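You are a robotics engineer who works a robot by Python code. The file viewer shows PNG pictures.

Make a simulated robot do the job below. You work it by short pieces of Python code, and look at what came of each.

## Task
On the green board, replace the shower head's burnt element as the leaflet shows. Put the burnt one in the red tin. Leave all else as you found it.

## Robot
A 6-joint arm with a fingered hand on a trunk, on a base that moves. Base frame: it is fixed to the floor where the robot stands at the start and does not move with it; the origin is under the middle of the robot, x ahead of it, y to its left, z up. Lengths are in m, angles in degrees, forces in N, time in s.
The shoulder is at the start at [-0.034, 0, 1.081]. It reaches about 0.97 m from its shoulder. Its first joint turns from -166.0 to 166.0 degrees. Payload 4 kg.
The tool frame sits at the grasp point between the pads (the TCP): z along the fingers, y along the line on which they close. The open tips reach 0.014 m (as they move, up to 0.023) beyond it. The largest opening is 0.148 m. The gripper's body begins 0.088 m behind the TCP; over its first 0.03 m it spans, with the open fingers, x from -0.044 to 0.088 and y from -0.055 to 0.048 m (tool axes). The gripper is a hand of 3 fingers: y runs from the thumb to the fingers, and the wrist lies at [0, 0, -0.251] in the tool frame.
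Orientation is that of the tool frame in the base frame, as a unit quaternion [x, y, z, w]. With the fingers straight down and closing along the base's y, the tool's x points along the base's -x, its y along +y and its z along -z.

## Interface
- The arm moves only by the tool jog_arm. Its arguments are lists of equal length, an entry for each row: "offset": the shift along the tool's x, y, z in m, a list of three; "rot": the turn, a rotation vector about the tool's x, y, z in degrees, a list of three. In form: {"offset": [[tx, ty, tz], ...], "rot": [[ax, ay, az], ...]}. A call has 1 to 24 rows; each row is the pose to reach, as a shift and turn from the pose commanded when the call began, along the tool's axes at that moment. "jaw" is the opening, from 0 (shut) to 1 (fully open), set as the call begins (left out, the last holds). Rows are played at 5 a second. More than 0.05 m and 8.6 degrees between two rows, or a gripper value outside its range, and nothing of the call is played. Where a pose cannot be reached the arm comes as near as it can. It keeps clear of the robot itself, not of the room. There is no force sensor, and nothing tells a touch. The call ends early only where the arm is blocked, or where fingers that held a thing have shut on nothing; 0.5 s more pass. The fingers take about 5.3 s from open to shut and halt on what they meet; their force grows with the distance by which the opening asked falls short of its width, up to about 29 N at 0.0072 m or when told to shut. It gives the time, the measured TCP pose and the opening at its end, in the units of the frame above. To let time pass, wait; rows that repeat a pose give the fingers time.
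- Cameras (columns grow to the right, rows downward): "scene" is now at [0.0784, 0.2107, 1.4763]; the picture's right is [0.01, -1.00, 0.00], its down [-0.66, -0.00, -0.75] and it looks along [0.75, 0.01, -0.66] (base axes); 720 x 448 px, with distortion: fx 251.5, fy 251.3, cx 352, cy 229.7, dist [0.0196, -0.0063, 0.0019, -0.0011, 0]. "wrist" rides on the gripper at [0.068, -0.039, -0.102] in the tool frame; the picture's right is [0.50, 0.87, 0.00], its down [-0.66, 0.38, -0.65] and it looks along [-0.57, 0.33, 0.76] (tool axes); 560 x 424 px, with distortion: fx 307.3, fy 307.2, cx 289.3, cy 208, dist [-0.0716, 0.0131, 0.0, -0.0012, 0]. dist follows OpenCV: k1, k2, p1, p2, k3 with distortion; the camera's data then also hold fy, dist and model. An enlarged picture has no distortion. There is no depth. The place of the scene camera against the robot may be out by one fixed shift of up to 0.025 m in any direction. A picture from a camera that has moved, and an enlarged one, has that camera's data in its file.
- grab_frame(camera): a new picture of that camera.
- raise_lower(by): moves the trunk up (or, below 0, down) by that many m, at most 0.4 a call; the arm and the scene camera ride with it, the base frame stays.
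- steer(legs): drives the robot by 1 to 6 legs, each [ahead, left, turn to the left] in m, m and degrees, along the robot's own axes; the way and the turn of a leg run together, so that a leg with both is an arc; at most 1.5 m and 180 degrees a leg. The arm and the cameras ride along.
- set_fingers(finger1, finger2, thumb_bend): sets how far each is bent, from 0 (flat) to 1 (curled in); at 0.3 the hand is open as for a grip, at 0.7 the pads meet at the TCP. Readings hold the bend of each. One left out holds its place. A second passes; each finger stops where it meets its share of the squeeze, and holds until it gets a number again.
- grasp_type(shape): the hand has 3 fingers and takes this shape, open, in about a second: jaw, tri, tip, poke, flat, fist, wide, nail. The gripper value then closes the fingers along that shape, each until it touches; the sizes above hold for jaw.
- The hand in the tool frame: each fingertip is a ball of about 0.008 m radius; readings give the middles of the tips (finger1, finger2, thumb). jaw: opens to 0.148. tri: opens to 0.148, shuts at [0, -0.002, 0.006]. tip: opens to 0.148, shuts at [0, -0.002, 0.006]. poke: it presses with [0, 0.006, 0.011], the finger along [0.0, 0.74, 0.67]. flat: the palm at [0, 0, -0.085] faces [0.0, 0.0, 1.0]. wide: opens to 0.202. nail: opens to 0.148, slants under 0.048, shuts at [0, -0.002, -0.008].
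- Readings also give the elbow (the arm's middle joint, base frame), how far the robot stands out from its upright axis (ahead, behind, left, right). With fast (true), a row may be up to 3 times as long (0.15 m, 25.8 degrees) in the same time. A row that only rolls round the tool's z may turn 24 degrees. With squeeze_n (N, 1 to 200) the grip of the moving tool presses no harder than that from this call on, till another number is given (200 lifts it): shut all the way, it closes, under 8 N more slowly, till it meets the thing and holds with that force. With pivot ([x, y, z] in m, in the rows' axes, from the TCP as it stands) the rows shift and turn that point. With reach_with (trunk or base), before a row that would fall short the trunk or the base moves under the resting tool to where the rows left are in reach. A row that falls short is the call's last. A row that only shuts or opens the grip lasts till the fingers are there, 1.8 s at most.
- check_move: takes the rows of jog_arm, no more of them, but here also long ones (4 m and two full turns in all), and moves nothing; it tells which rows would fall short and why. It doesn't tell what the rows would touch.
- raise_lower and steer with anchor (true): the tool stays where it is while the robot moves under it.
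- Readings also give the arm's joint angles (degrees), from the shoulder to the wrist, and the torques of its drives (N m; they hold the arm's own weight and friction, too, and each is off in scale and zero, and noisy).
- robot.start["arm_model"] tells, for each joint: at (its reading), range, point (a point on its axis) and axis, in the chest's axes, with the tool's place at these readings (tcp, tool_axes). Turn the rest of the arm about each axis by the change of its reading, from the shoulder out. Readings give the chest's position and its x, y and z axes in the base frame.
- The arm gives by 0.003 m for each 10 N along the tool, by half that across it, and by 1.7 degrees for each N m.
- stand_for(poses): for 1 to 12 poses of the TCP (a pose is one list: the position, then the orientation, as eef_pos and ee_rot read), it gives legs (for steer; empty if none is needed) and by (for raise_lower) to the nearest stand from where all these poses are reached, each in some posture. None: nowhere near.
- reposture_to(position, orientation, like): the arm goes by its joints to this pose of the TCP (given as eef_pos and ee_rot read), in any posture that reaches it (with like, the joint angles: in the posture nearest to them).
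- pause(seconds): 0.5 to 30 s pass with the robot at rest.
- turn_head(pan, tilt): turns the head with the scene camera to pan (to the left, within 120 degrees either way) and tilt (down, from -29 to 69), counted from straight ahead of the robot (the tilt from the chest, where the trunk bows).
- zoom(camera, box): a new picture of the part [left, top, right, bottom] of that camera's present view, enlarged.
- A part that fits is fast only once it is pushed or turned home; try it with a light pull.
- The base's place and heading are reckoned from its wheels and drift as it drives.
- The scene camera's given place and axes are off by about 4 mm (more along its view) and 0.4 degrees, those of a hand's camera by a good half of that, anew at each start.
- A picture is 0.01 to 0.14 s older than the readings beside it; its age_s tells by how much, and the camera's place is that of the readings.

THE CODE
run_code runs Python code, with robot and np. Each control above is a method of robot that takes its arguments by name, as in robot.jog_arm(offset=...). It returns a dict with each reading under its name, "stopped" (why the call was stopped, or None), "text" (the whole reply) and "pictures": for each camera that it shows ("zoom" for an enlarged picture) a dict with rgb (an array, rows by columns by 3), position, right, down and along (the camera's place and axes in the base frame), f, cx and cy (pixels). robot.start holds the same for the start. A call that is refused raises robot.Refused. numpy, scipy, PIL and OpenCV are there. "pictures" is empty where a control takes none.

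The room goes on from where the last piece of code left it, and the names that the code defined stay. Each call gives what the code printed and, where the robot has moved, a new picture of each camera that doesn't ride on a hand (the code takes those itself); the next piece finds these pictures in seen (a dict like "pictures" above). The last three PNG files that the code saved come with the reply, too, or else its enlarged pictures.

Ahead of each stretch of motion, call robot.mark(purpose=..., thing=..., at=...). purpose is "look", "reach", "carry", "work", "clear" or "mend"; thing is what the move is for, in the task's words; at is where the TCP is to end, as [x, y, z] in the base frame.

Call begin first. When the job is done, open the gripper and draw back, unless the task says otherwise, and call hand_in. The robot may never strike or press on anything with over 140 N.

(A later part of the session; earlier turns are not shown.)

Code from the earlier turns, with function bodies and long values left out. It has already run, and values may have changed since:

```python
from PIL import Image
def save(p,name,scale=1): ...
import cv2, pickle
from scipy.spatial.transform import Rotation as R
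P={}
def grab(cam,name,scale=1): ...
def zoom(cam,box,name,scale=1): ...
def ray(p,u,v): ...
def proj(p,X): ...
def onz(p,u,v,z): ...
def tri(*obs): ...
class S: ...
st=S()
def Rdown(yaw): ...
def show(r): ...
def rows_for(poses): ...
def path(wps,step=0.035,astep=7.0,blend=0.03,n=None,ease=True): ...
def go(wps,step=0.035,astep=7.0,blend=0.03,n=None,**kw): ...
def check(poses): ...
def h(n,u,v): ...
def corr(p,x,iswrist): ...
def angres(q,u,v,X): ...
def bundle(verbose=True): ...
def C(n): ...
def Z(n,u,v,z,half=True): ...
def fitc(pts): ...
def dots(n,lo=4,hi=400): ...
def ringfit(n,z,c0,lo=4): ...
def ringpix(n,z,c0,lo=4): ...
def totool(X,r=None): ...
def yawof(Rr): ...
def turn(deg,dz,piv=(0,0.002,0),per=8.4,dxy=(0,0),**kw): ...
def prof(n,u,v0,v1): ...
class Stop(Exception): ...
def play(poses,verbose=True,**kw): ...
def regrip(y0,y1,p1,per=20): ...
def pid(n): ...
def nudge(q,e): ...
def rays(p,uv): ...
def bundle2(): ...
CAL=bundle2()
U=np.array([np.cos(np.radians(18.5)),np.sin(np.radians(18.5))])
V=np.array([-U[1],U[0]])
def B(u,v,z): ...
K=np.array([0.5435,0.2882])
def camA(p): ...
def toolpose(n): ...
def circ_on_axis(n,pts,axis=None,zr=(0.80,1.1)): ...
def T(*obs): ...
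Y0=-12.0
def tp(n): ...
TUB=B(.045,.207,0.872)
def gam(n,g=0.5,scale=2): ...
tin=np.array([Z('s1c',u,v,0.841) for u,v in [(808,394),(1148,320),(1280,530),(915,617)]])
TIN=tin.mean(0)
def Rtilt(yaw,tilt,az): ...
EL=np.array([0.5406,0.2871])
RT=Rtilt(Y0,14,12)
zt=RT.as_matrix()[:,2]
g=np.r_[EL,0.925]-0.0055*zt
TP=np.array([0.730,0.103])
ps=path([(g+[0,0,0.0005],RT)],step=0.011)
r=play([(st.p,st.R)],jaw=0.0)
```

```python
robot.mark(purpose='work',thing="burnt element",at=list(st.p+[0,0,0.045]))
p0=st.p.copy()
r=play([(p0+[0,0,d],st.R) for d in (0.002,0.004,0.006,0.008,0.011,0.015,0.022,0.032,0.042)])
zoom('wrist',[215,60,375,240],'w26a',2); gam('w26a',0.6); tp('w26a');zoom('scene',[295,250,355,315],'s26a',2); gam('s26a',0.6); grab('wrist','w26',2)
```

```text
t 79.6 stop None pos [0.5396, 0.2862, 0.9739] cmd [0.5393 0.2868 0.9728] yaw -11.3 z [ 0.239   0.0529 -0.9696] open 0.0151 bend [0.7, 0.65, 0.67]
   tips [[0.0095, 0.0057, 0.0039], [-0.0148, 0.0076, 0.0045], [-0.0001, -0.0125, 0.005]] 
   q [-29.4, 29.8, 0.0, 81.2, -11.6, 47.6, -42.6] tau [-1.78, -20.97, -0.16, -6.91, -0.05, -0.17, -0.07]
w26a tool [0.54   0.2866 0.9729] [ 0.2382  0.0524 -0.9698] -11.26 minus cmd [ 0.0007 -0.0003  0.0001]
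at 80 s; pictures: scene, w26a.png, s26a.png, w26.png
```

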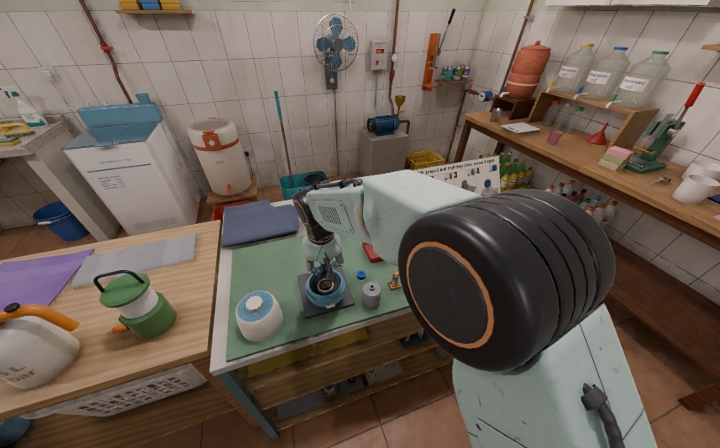

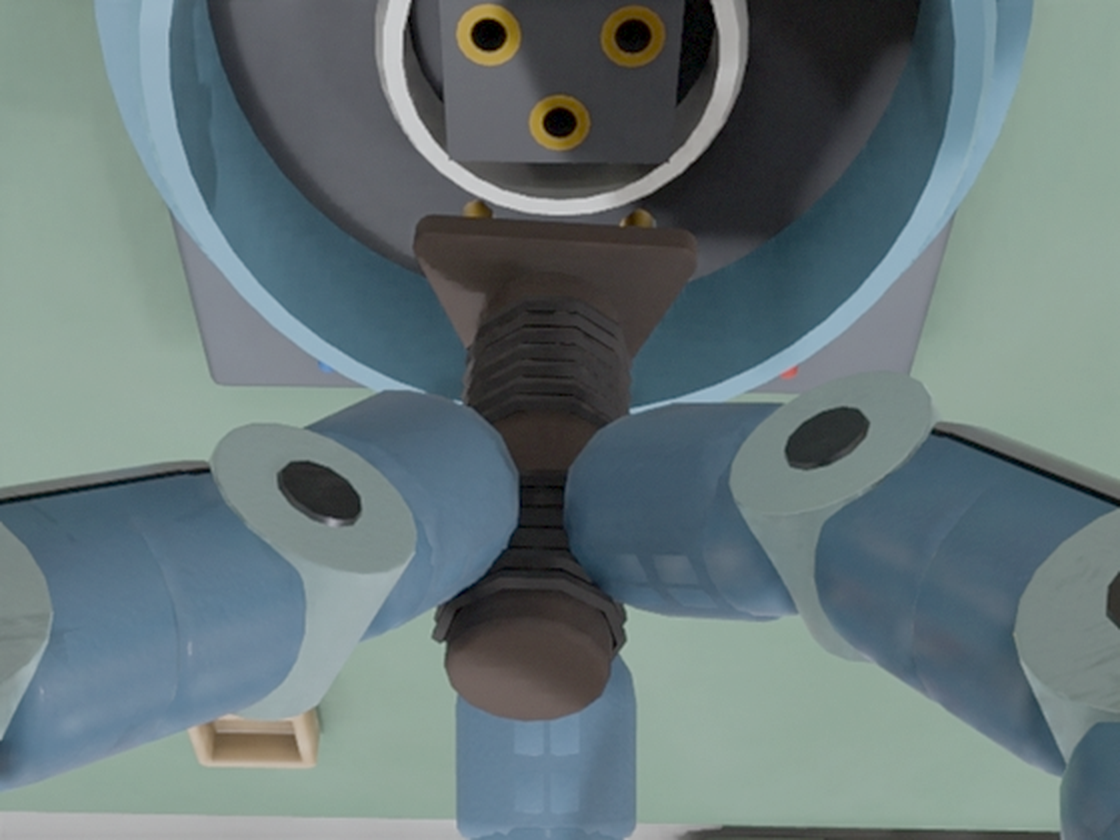

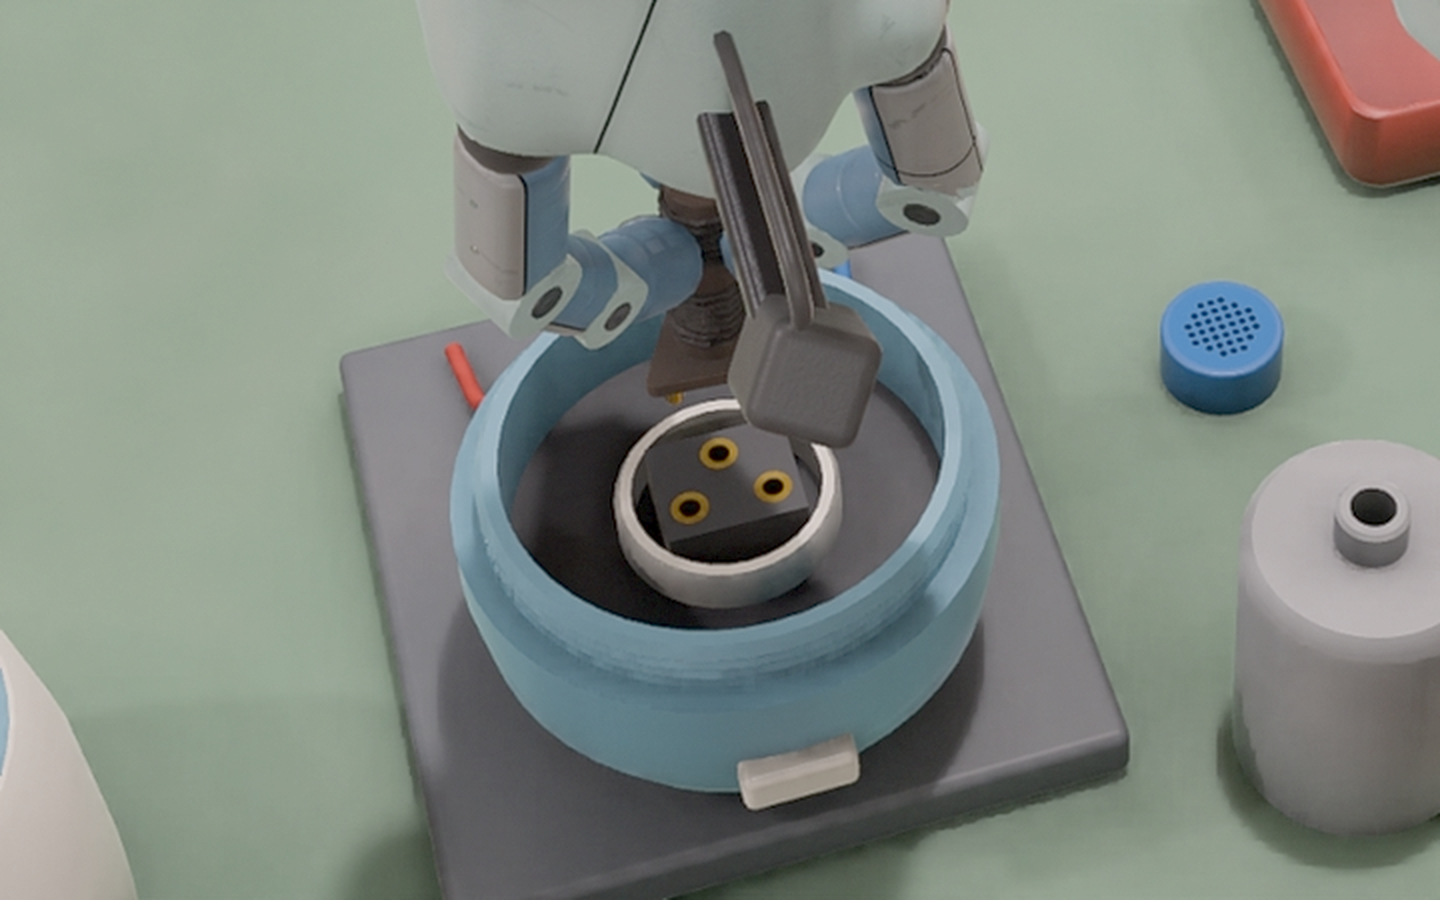

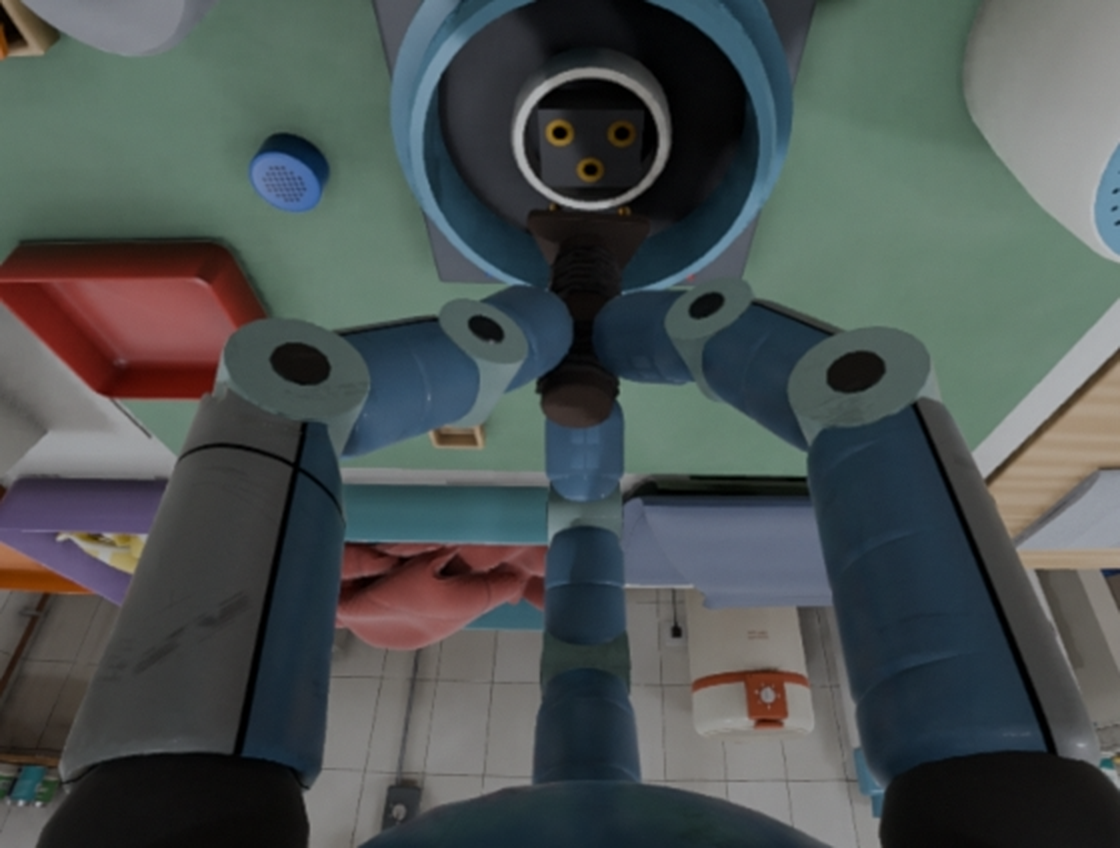

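```python
zoom('wrist',[250,25,340,115],'w26b'); zoom('scene',[305,272,345,300],'s26b')
def sockets(n):
    a=P[n]['rgb'].astype(float); m=((a[...,0]>a[...,2]*2.0+8)&(a[...,1]>a[...,0]*0.62)&(a[...,1]<a[...,0])).astype(np.uint8)
    cs,_=cv2.findContours(m,cv2.RETR_EXTERNAL,cv2.CHAIN_APPROX_NONE)
    cs=sorted(cs,key=cv2.contourArea,reverse=True)[:3]
    return sorted([cv2.fitEllipse(c) for c in cs])
sw=sockets('w26b'); ss=sockets('s26b'); print(sw,ss)
SOCK=[]
for a,b in zip(sw,ss[::-1]):
    X,e=tri((C('w26b'),*a[0]),(C('s26b'),*b[0])); print(X,e,onz(C('w26b'),*a[0],0.886),onz(C('s26b'),*b[0],0.886))
robot.mark(purpose='carry',thing="burnt element",at=[TP[0],TP[1],0.867])
ps=path([([0.62,0.22,0.985],RT),([TP[0],TP[1],0.945],RT),([TP[0],TP[1],0.885],RT)],step=0.03,blend=0.04)
ps+=[(np.array([TP[0],TP[1],z]),RT) for z in (0.876,0.871,0.8685)]
check(ps)
r=play(ps)
zoom('wrist',[215,60,375,240],'w27a',2); gam('w27a',0.6); tp('w27a');zoom('scene',[345,215,425,285],'s27a',2); grab('wrist','w27',2)
```

```text
[((211.246337890625, 196.43809509277344), (56.082000732421875, 59.92841720581055), 97.51206970214844), ((279.70025634765625, 281.732666015625), (51.82004165649414, 56.891632080078125), 92.42527770996094), ((350.6790466308594, 197.7224578857422), (53.40995407104492, 57.27663040161133), 59.45346450805664)] [((326.1725158691406, 234.62435913085938), (34.36189270019531, 42.468162536621094), 77.50123596191406), ((357.81182861328125, 174.63217163085938), (33.33777618408203, 41.41465759277344), 80.94407653808594), ((417.9854431152344, 211.2992401123047), (33.0988883972168, 41.37648010253906), 79.57962799072266)]
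[0.5458 0.2784 0.8781] [0.0002, 0.0002] [0.5413 0.2772 0.886 ] [0.5399 0.2777 0.886 ]
[0.5559 0.2913 0.8763] [0.0, 0.0] [0.5499 0.2893 0.886 ] [0.5485 0.29   0.886 ]
[0.5396 0.2957 0.879 ] [0.0001, 0.0001] [0.5358 0.2941 0.886 ] [0.5344 0.2948 0.886 ]
every row is in reach
fingertips at the last pose, as now bent (base frame): [[0.724, 0.111, 0.863], [0.747, 0.108, 0.868], [0.729, 0.092, 0.863]]
t 83.1 stop None pos [0.7306, 0.1038, 0.8726] cmd [0.73   0.103  0.8685] yaw -11.4 z [ 0.2429  0.0522 -0.9687] open 0.0146 bend [0.7, 0.65, 0.67]
   tips [[0.0095, 0.0057, 0.0039], [-0.0148, 0.0076, 0.0045], [-0.0001, -0.0125, 0.005]] 
   q [-7.5, 61.6, 0.0, 34.0, 0.1, 60.7, -70.8] tau [-0.17, -22.64, -0.21, -4.4, -0.19, 0.05, -0.01]
w27a tool [0.7311 0.1035 0.8718] [ 0.2424  0.0523 -0.9688] -11.26 minus cmd [0.0011 0.0005 0.0033]
at 83 s; pictures: scene, w27a.png, s27a.png, w27.png
```

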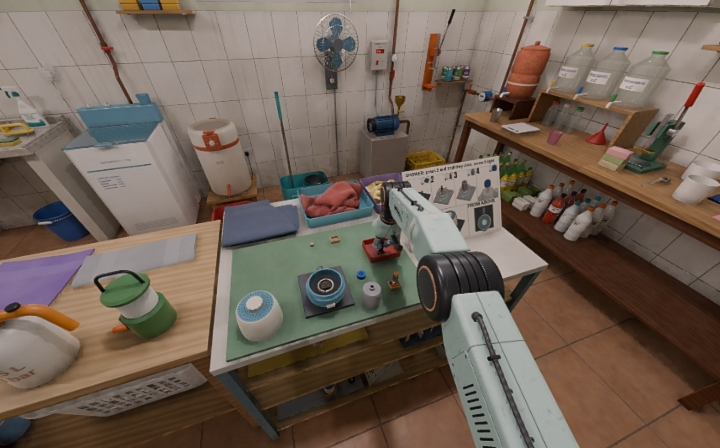

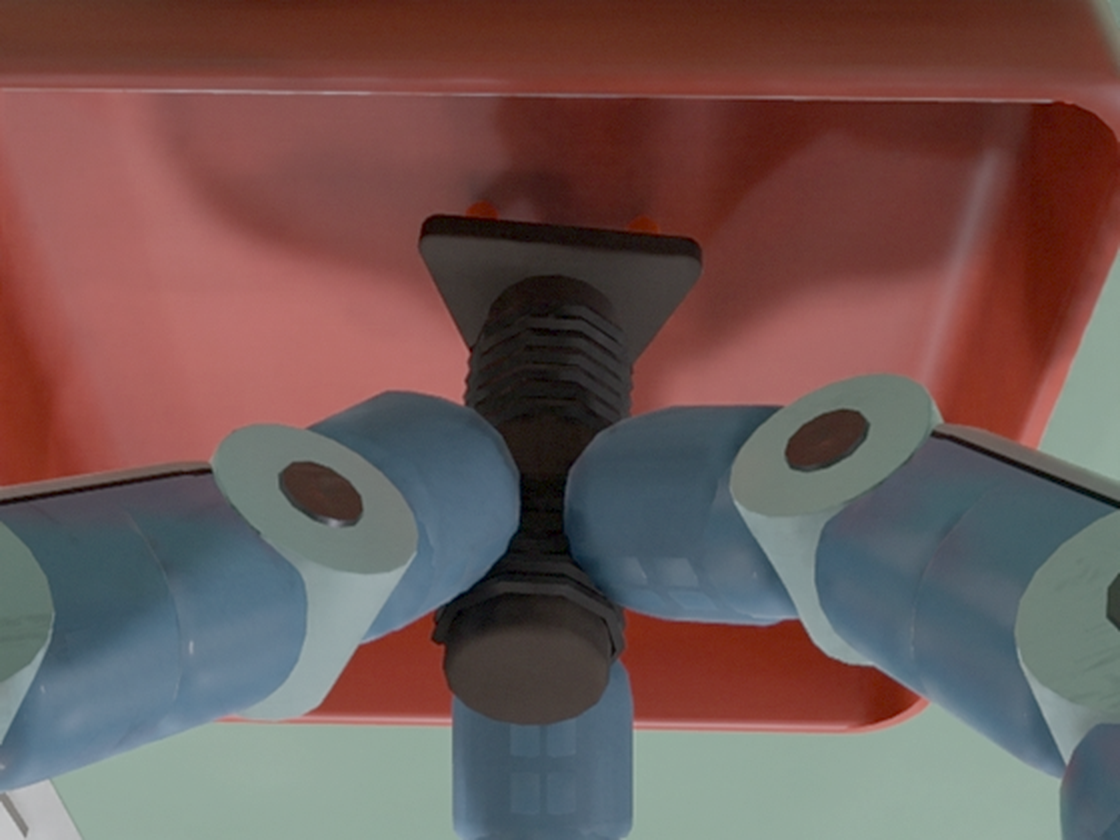

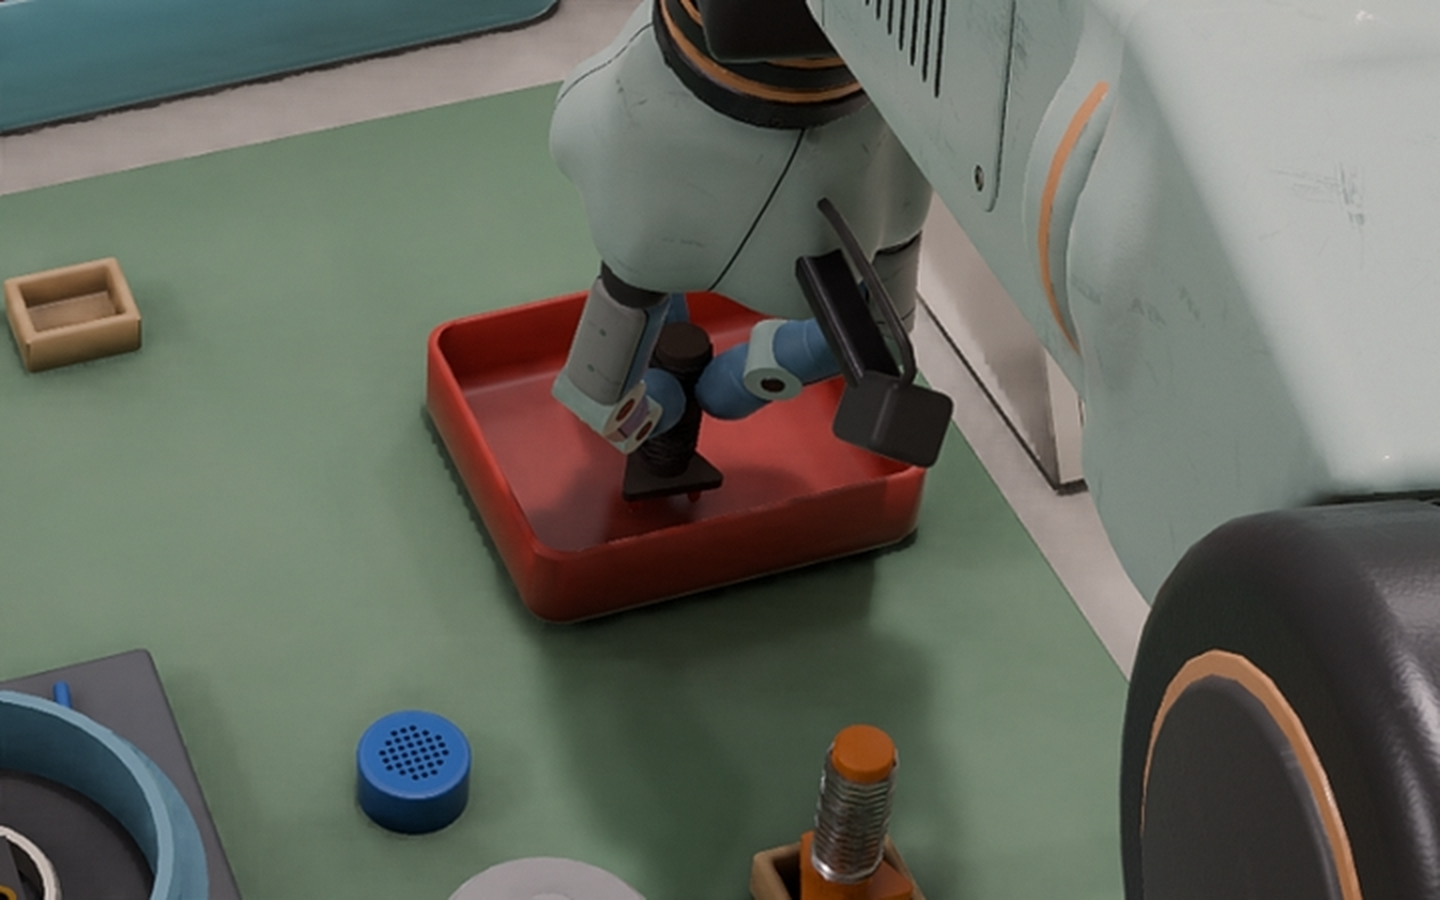

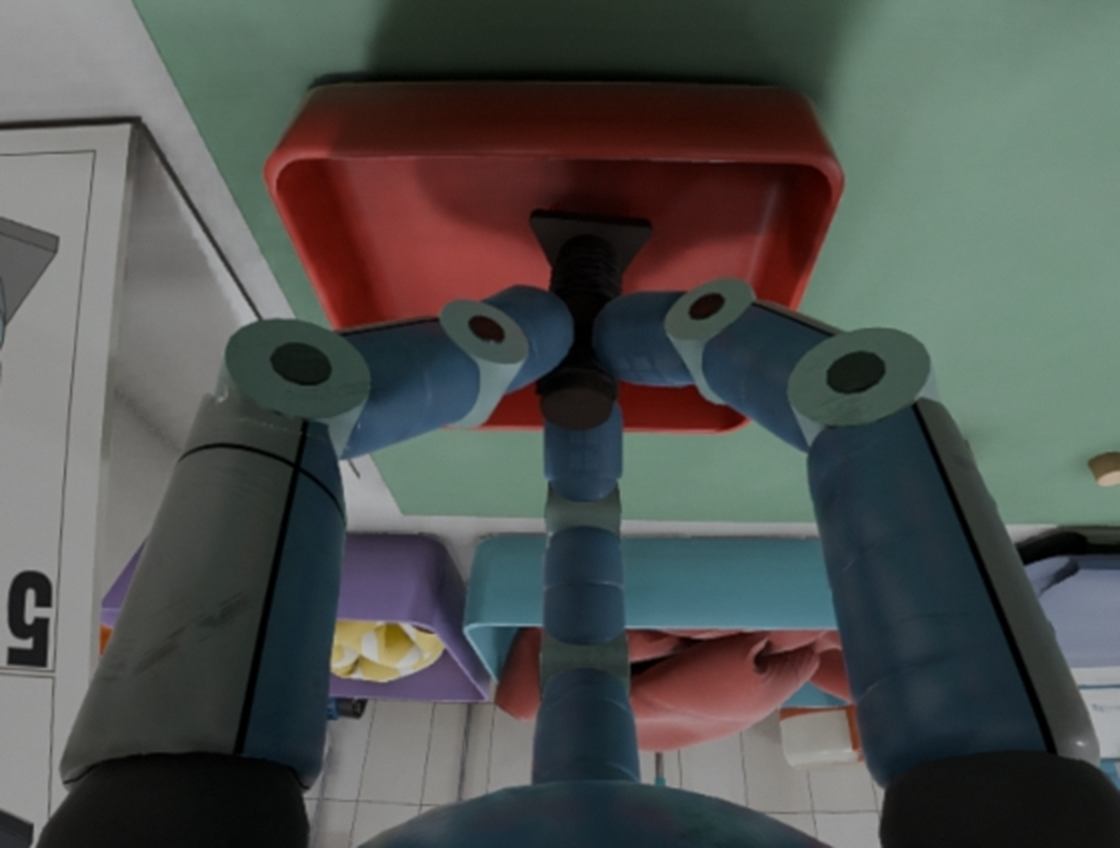

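```python
robot.mark(purpose='clear',thing="burnt element",at=[TP[0],TP[1],0.93])
r=play([(st.p+[0,0,0.0028],st.R)]*5,jaw=0.27)
assert r['opening']>0.033
zoom('wrist',[215,60,375,240],'w28a',2); gam('w28a',0.6)
NE=np.array([0.5940,0.0720])
robot.mark(purpose='reach',thing="new element",at=[NE[0],NE[1],0.868])
r=go([([TP[0]-0.003,TP[1],0.94],RT),([0.62,0.078,0.94],Rdown(Y0)),([NE[0],NE[1],0.912],Rdown(Y0))],step=0.028,blend=0.03,jaw=0.27)
zoom('wrist',[235,55,355,175],'w29a',2); tp('w29a');zoom('scene',[345,220,435,310],'s29a',2); grab('wrist','w29',2)
```

```text
t 84.2 stop None pos [0.7304, 0.1044, 0.8716] cmd [0.73   0.103  0.8713] yaw -11.3 z [ 0.239   0.0529 -0.9696] open 0.0415 bend [0.6, 0.59, 0.59]
   tips [[0.024, 0.0136, 0.0063], [-0.0244, 0.0143, 0.0055], [0.0003, -0.0277, 0.0062]] 
   q [-7.4, 61.7, 0.0, 33.8, 0.1, 61.0, -70.9] tau [-0.98, -27.47, -0.22, -7.19, -0.01, -0.2, -0.02]
t 86.4 stop None pos [0.5915, 0.0736, 0.9117] cmd [0.594 0.072 0.912] yaw -12.0 z [ 0.004  -0.0004 -1.    ] open 0.0409 bend [0.6, 0.59, 0.59]
   tips [[0.024, 0.0136, 0.0063], [-0.0241, 0.0141, 0.0063], [0.0003, -0.0277, 0.0062]] 
   q [-6.9, 39.8, 0.0, 69.7, -1.3, 60.9, -70.5] tau [-1.18, -23.5, -0.21, -6.87, -0.05, 0.15, 0.02]
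w29a tool [0.5919 0.0722 0.9133] [ 0.0031 -0.0009 -1.    ] -11.98 minus cmd [-0.0021  0.0002  0.0013]
at 86 s; pictures: scene, w29a.png, s29a.png, w29.png
```

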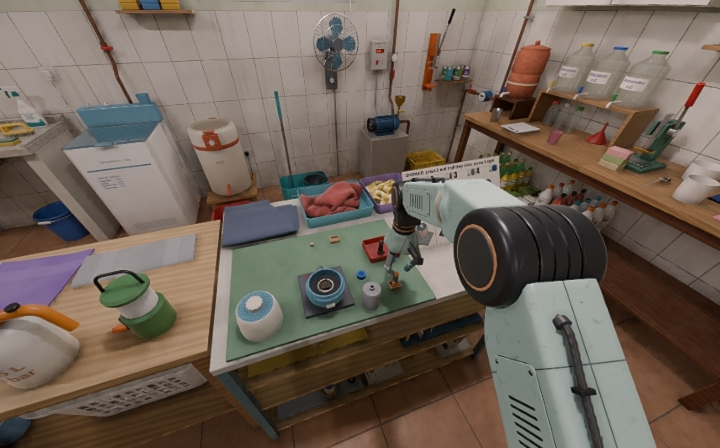

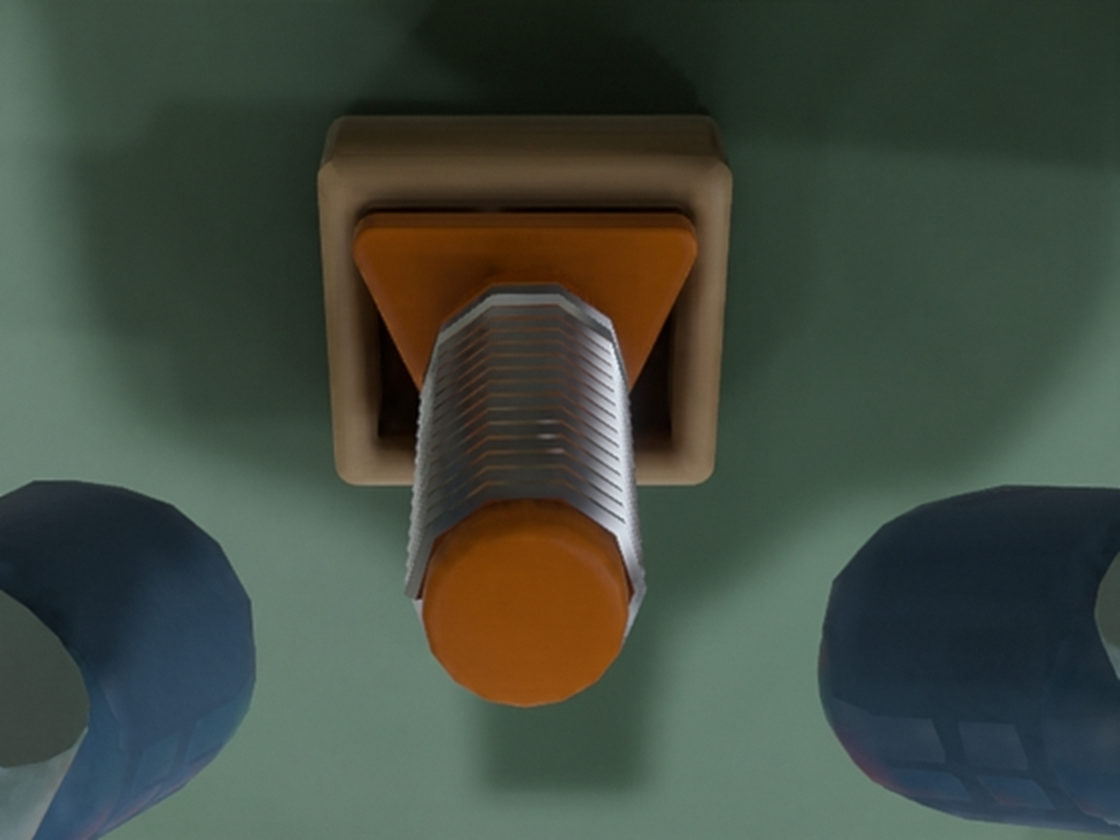

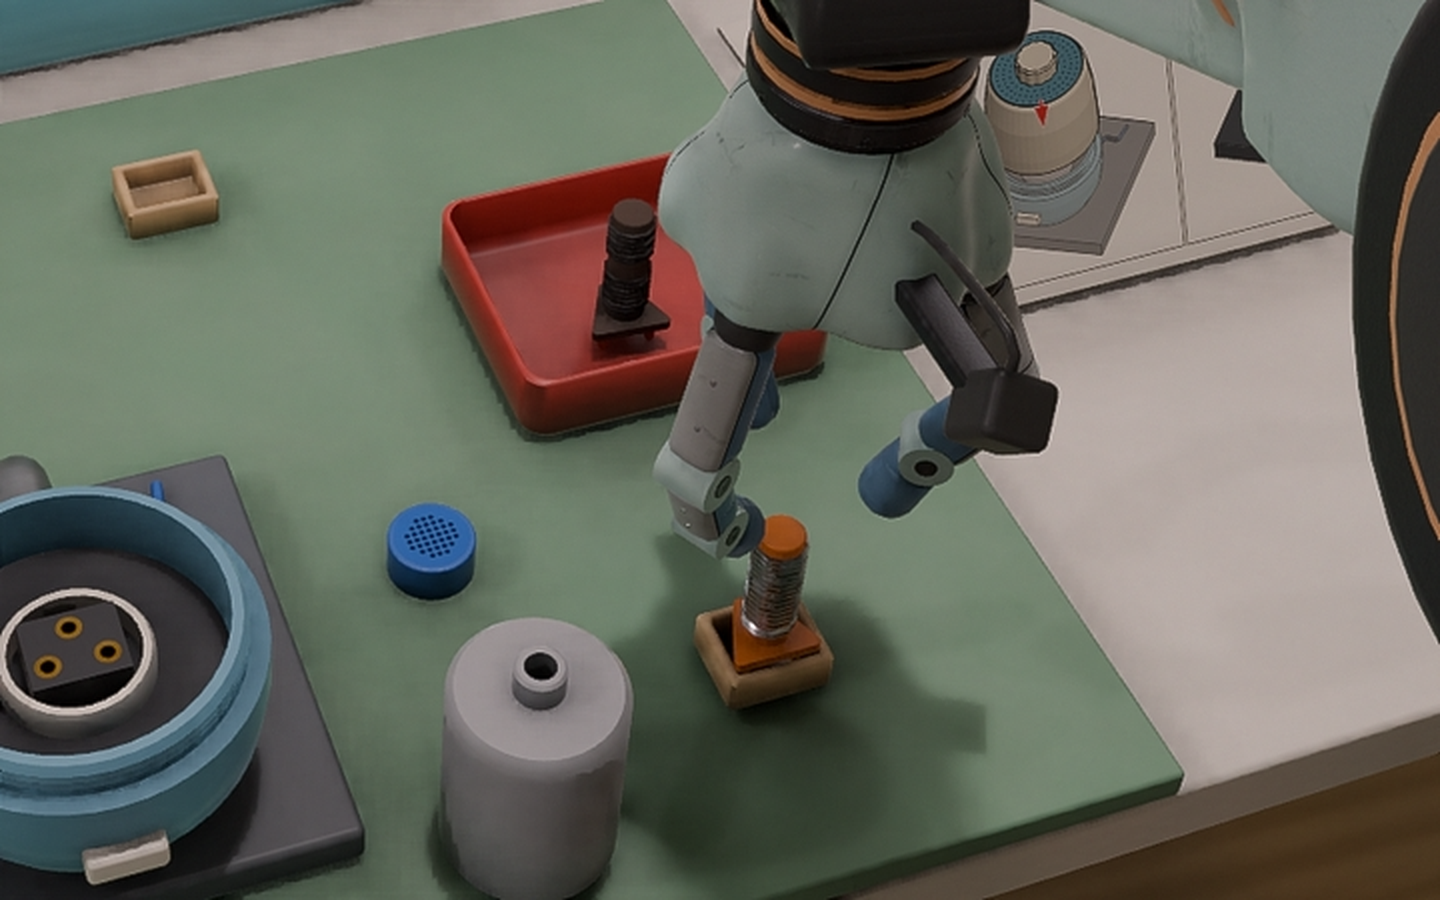

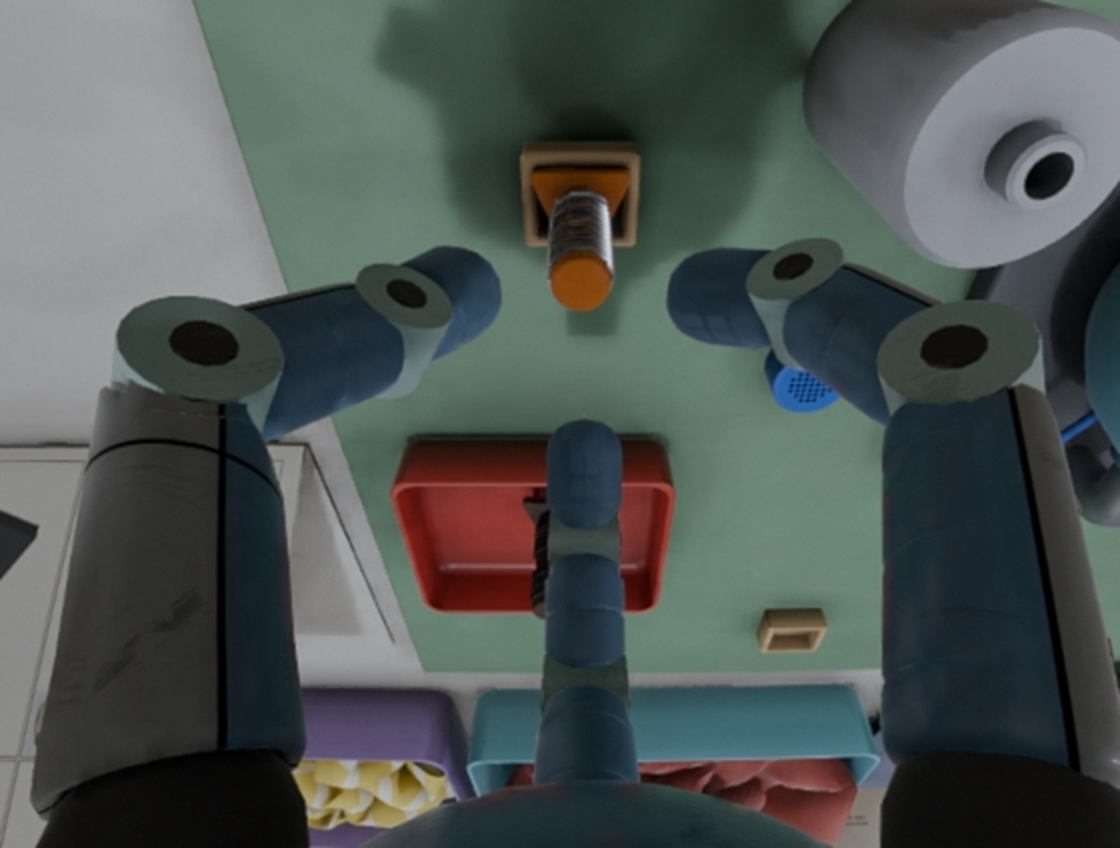

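```python
obs=[h('w29a',525,617),h('w12',152,155),h('w11',15,240),('w0a',227,180),h('w1a',563,686),h('s1b',747,298)]
print(tri(*[(C(n),u,v) for n,u,v in obs]))
print(tri(*[(C(n),u,v) for n,u,v in obs[:3]]))
for z in (0.875,0.877): print(z,Z('w29a',525,617,z))
def uv(X,c): d=np.array(X)[:2]-np.array(c)[:2]; return np.array([d@U,d@V])
U=np.array([np.cos(np.radians(18.1)),np.sin(np.radians(18.1))]); V=np.array([-U[1],U[0]])
ct=Z('w29a',525,617,0.8765)
for z in (0.825,0.827,0.829):
    print('new',z,[uv(Z('w29a',u,v,z),ct) for u,v in [(354,248),(697,248),(400,227),(650,228)]], 'topdia',np.linalg.norm(Z('w29a',423,612,z+.049)-Z('w29a',629,612,z+.049)))
for z in (0.885,0.887,0.889):
    print('old',z,[uv(Z('w24b',u,v,z),K) for u,v in [(356,285),(721,285),(400,262),(680,262)]],uv(Z('w24b',537,664,z+0.0495),K), 'topdia',np.linalg.norm(Z('w24b',428,660,z+.049)-Z('w24b',648,660,z+.049)))
for z in (0.881,0.883,0.885):
    Sx=np.array([Z('w26a',u,v,z) for u,v in [(489,35),(633,36),(560,122)]]); Sy=np.array([onz(C('s26b'),*b[0],z) for b in ss])
    print(z,[uv(s,K) for s in Sx],uv(Sx.mean(0),K),'|',[uv(s,K) for s in Sy],uv(Sy.mean(0),K))
im=[Image.fromarray(P[n]['rgb']).crop(b).resize((560,560),Image.LANCZOS) for n,b in (('w14',(0,5,70,75)),('w11',(10,60,80,130)))]
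o=Image.new('RGB',(1120,560)); o.paste(im[0],(0,0)); o.paste(im[1],(560,0)); o.save('side.png')
```

```text
(array([0.5925, 0.0719, 0.8762]), [0.001, 0.002, 0.0007, 0.0016, 0.0015, 0.0009])
(array([0.5922, 0.0713, 0.8753]), [0.0013, 0.0014, 0.0001])
0.875 [0.5938 0.0713 0.875 ]
0.877 [0.5927 0.0709 0.877 ]
new 0.825 [array([-0.0083, -0.0153]), array([-0.0083,  0.0154]), array([-0.0101, -0.0111]), array([-0.01  ,  0.0111])] topdia 0.015382449710091032
new 0.827 [array([-0.009 , -0.0151]), array([-0.009 ,  0.0152]), array([-0.0108, -0.011 ]), array([-0.0107,  0.011 ])] topdia 0.015162592667767778
new 0.829 [array([-0.0097, -0.015 ]), array([-0.0097,  0.015 ]), array([-0.0115, -0.0109]), array([-0.0114,  0.0109])] topdia 0.014942735625444572
old 0.885 [array([-0.0097, -0.0156]), array([-0.0097,  0.0144]), array([-0.0115, -0.0119]), array([-0.0115,  0.0109])] [-0.0016 -0.0008] topdia 0.015011821846801119
old 0.887 [array([-0.0104, -0.0154]), array([-0.0104,  0.0142]), array([-0.0122, -0.0118]), array([-0.0122,  0.0108])] [-0.0026 -0.0008] topdia 0.014799387486058843
old 0.889 [array([-0.0111, -0.0153]), array([-0.0111,  0.0141]), array([-0.0129, -0.0117]), array([-0.0129,  0.0107])] [-0.0037 -0.0008] topdia 0.014586953125316429
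0.881 [array([-0.0026, -0.0101]), array([-0.0027,  0.0082]), array([ 0.0096, -0.0009])] [ 0.0014 -0.0009] | [array([-0.0029,  0.0086]), array([ 0.0092, -0.0004]), array([-0.0029, -0.0095])] [ 0.0011 -0.0004]
0.883 [array([-0.0037, -0.01  ]), array([-0.0038,  0.0081]), array([ 0.0083, -0.0009])] [ 0.0002 -0.0009] | [array([-0.0044,  0.0088]), array([ 0.0076, -0.0002]), array([-0.0044, -0.0092])] [-0.0004 -0.0002]
0.885 [array([-0.0049, -0.0099]), array([-0.005,  0.008]), array([ 0.007 , -0.0009])] [-0.001  -0.0009] | [array([-0.0059,  0.009 ]), array([0.0061, 0.    ]), array([-0.0059, -0.009 ])] [-0.0019  0.    ]
at 86 s; pictures: side.png
```

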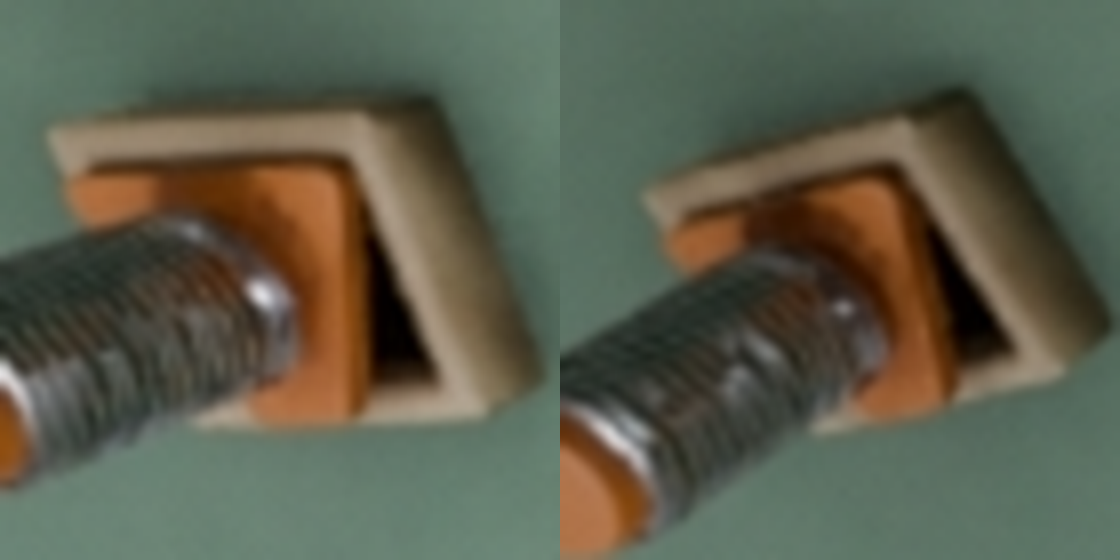

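```python
CAL[6]=-0.0011
r=go([([0.5932,0.0716,0.8635],Rdown(Y0))],step=0.014,jaw=0.21)
zoom('wrist',[215,60,375,240],'w30a',2); tp('w30a')
```

```text
t 87.7 stop None pos [0.5942, 0.0723, 0.8631] cmd [0.5932 0.0716 0.8635] yaw -12.0 z [ 0.004  -0.0004 -1.    ] open 0.0315 bend [0.61, 0.61, 0.62]
   tips [[0.0211, 0.0116, 0.0066], [-0.0213, 0.0112, 0.0066], [0.0, -0.0234, 0.006]] 
   q [-6.7, 43.8, 0.0, 70.6, -1.4, 56.0, -70.6] tau [-0.61, -24.37, -0.14, -5.89, -0.02, -0.07, -0.04]
w30a tool [0.5932 0.0731 0.8643] [ 0.0003 -0.001  -1.    ] -11.98 minus cmd [-0.      0.0015  0.0008]
at 88 s; pictures: scene, w30a.png
```

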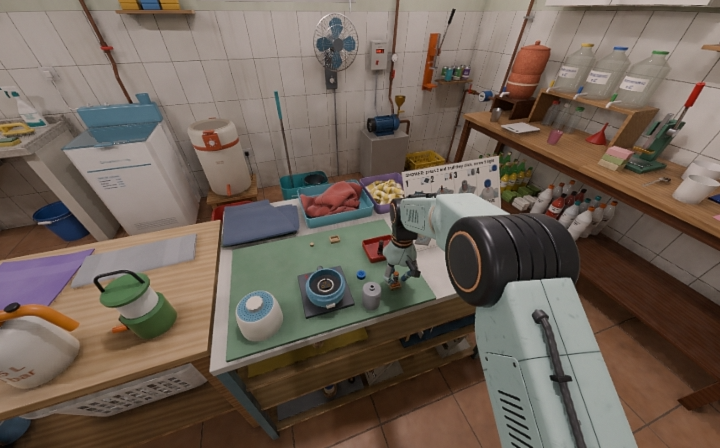

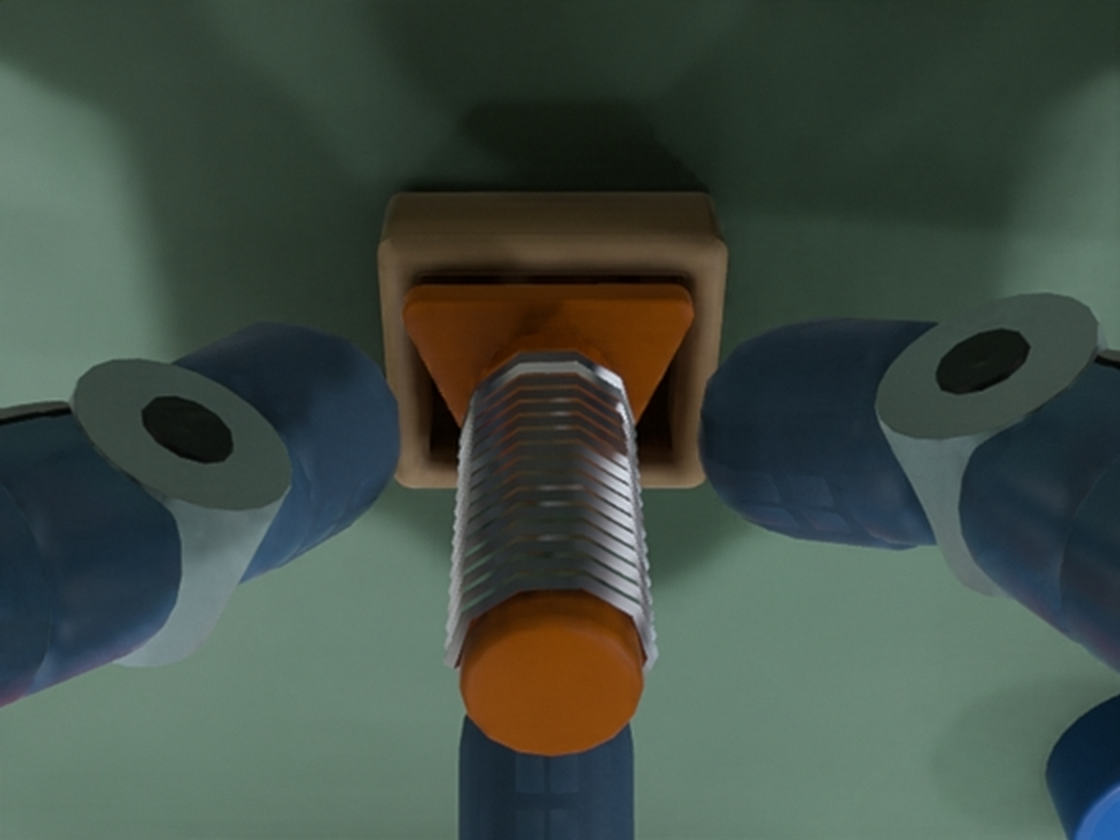

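```python
for z in (0.875,0.877,0.879): print(z,Z('w29a',525,617,z),Z('w30a',551,683,z))
for z in (0.825,0.827,0.829): print(z,Z('w29a',525,227.5,z),Z('w30a',548,299,z),np.linalg.norm(Z('w29a',354,248,z)-Z('w29a',697,248,z)),np.linalg.norm(Z('w30a',403,315,z)-Z('w30a',694,315,z)))
r=play([(st.p,st.R)],jaw=0.0)
zoom('wrist',[215,60,375,240],'w31a',2); tp('w31a')
```

```text
0.875 [0.5935 0.0721 0.875 ] [0.5947 0.0742 0.875 ]
0.877 [0.5924 0.0717 0.877 ] [0.5931 0.0736 0.877 ]
0.879 [0.5914 0.0714 0.879 ] [0.5915 0.0731 0.879 ]
0.825 [0.5831 0.0687 0.825 ] [0.5844 0.0709 0.825 ] 0.030662260560644177 0.03116314490960685
0.827 [0.5825 0.0684 0.827 ] [0.5835 0.0705 0.827 ] 0.03033767181998503 0.03071834056878911
0.829 [0.5818 0.0682 0.829 ] [0.5826 0.0702 0.829 ] 0.030013083079325913 0.030273536227971375
t 89.3 stop None pos [0.5943, 0.0723, 0.8631] cmd [0.5932 0.0716 0.8635] yaw -12.0 z [ 0.004  -0.0004 -1.    ] open 0.0136 bend [0.66, 0.68, 0.67]
   tips [[0.014, 0.008, 0.0048], [-0.0123, 0.0076, 0.0051], [-0.0004, -0.0118, 0.0049]] 
   q [-6.7, 43.8, 0.0, 70.7, -1.4, 56.0, -70.6] tau [-0.83, -24.24, -0.15, -6.24, -0.01, 0.04, -0.01]
w31a tool [0.5933 0.073  0.8643] [ 0.0003 -0.0009 -1.    ] -11.98 minus cmd [0.0001 0.0014 0.0008]
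at 89 s; pictures: scene, w31a.png
```

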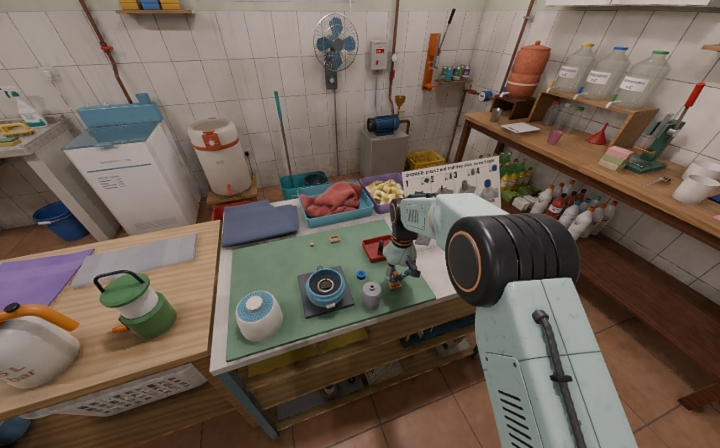

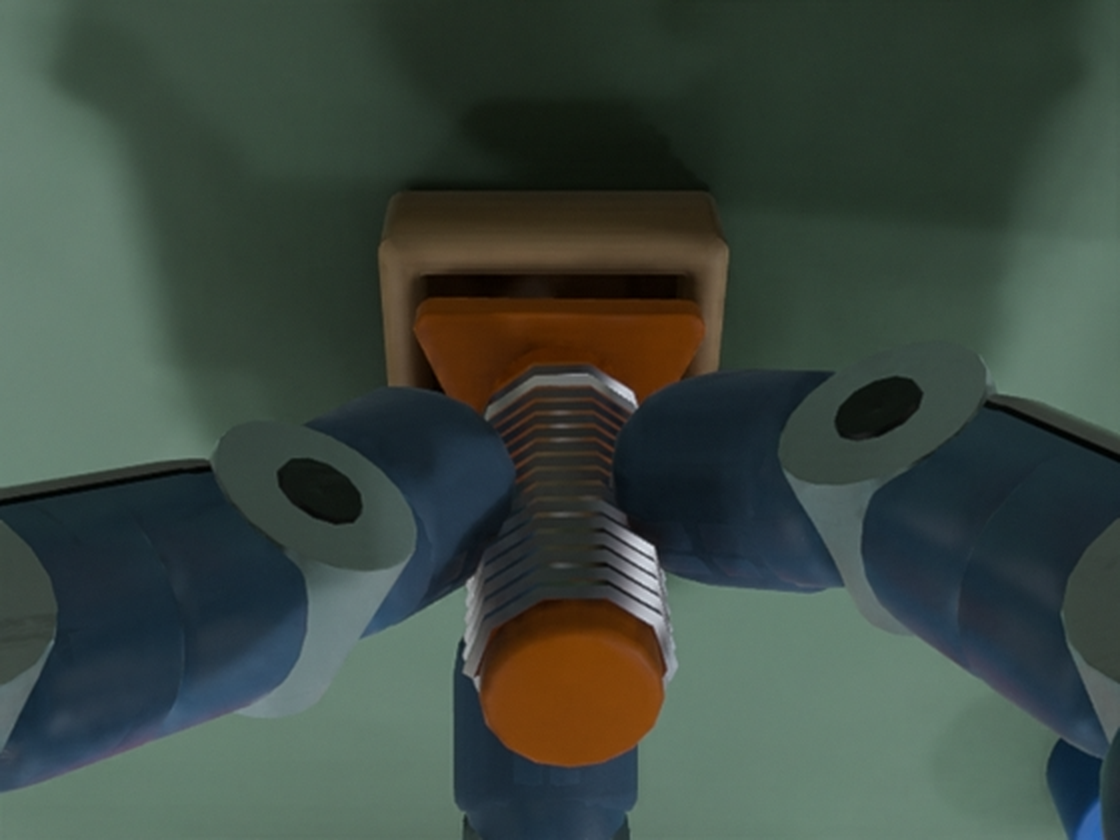

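```python
HV=np.array([0.5420,0.2864])
robot.mark(purpose='carry',thing="new element",at=[HV[0],HV[1],0.92])
p0=st.p.copy()
ps=[(p0+[0,0,0.004],st.R)]+path([([p0[0],p0[1],0.975],Rdown(Y0)),([HV[0],HV[1],0.98],Rdown(Y0)),([HV[0],HV[1],0.948],Rdown(Y0))],step=0.028,blend=0.035)+[(np.r_[HV,z],Rdown(Y0)) for z in (0.943,0.940)]
r=play(ps)
zoom('wrist',[215,60,375,240],'w32a',2); gam('w32a',0.7); tp('w32a'); zoom('wrist',[250,75,345,150],'w32b',2); gam('w32b',0.7); zoom('scene',[300,258,350,302],'s32b',2); gam('s32b',0.7)
```

```text
t 93.1 stop None pos [0.5436, 0.2859, 0.9388] cmd [0.542  0.2864 0.94  ] yaw -12.0 z [ 0.004  -0.0004 -1.    ] open 0.0131 bend [0.66, 0.68, 0.67]
   tips [[0.0123, 0.0084, 0.0059], [-0.0109, 0.0072, 0.0048], [-0.0004, -0.0118, 0.0049]] 
   q [-27.5, 41.5, 0.0, 63.6, -4.9, 66.5, -48.9] tau [-2.05, -24.09, -0.25, -6.81, -0.05, 0.02, 0.01]
w32a tool [0.5433 0.2866 0.9396] [-0.0006  0.     -1.    ] -11.94 minus cmd [ 0.0013  0.0002 -0.0004]
at 93 s; pictures: scene, w32a.png, w32b.png, s32b.png
```

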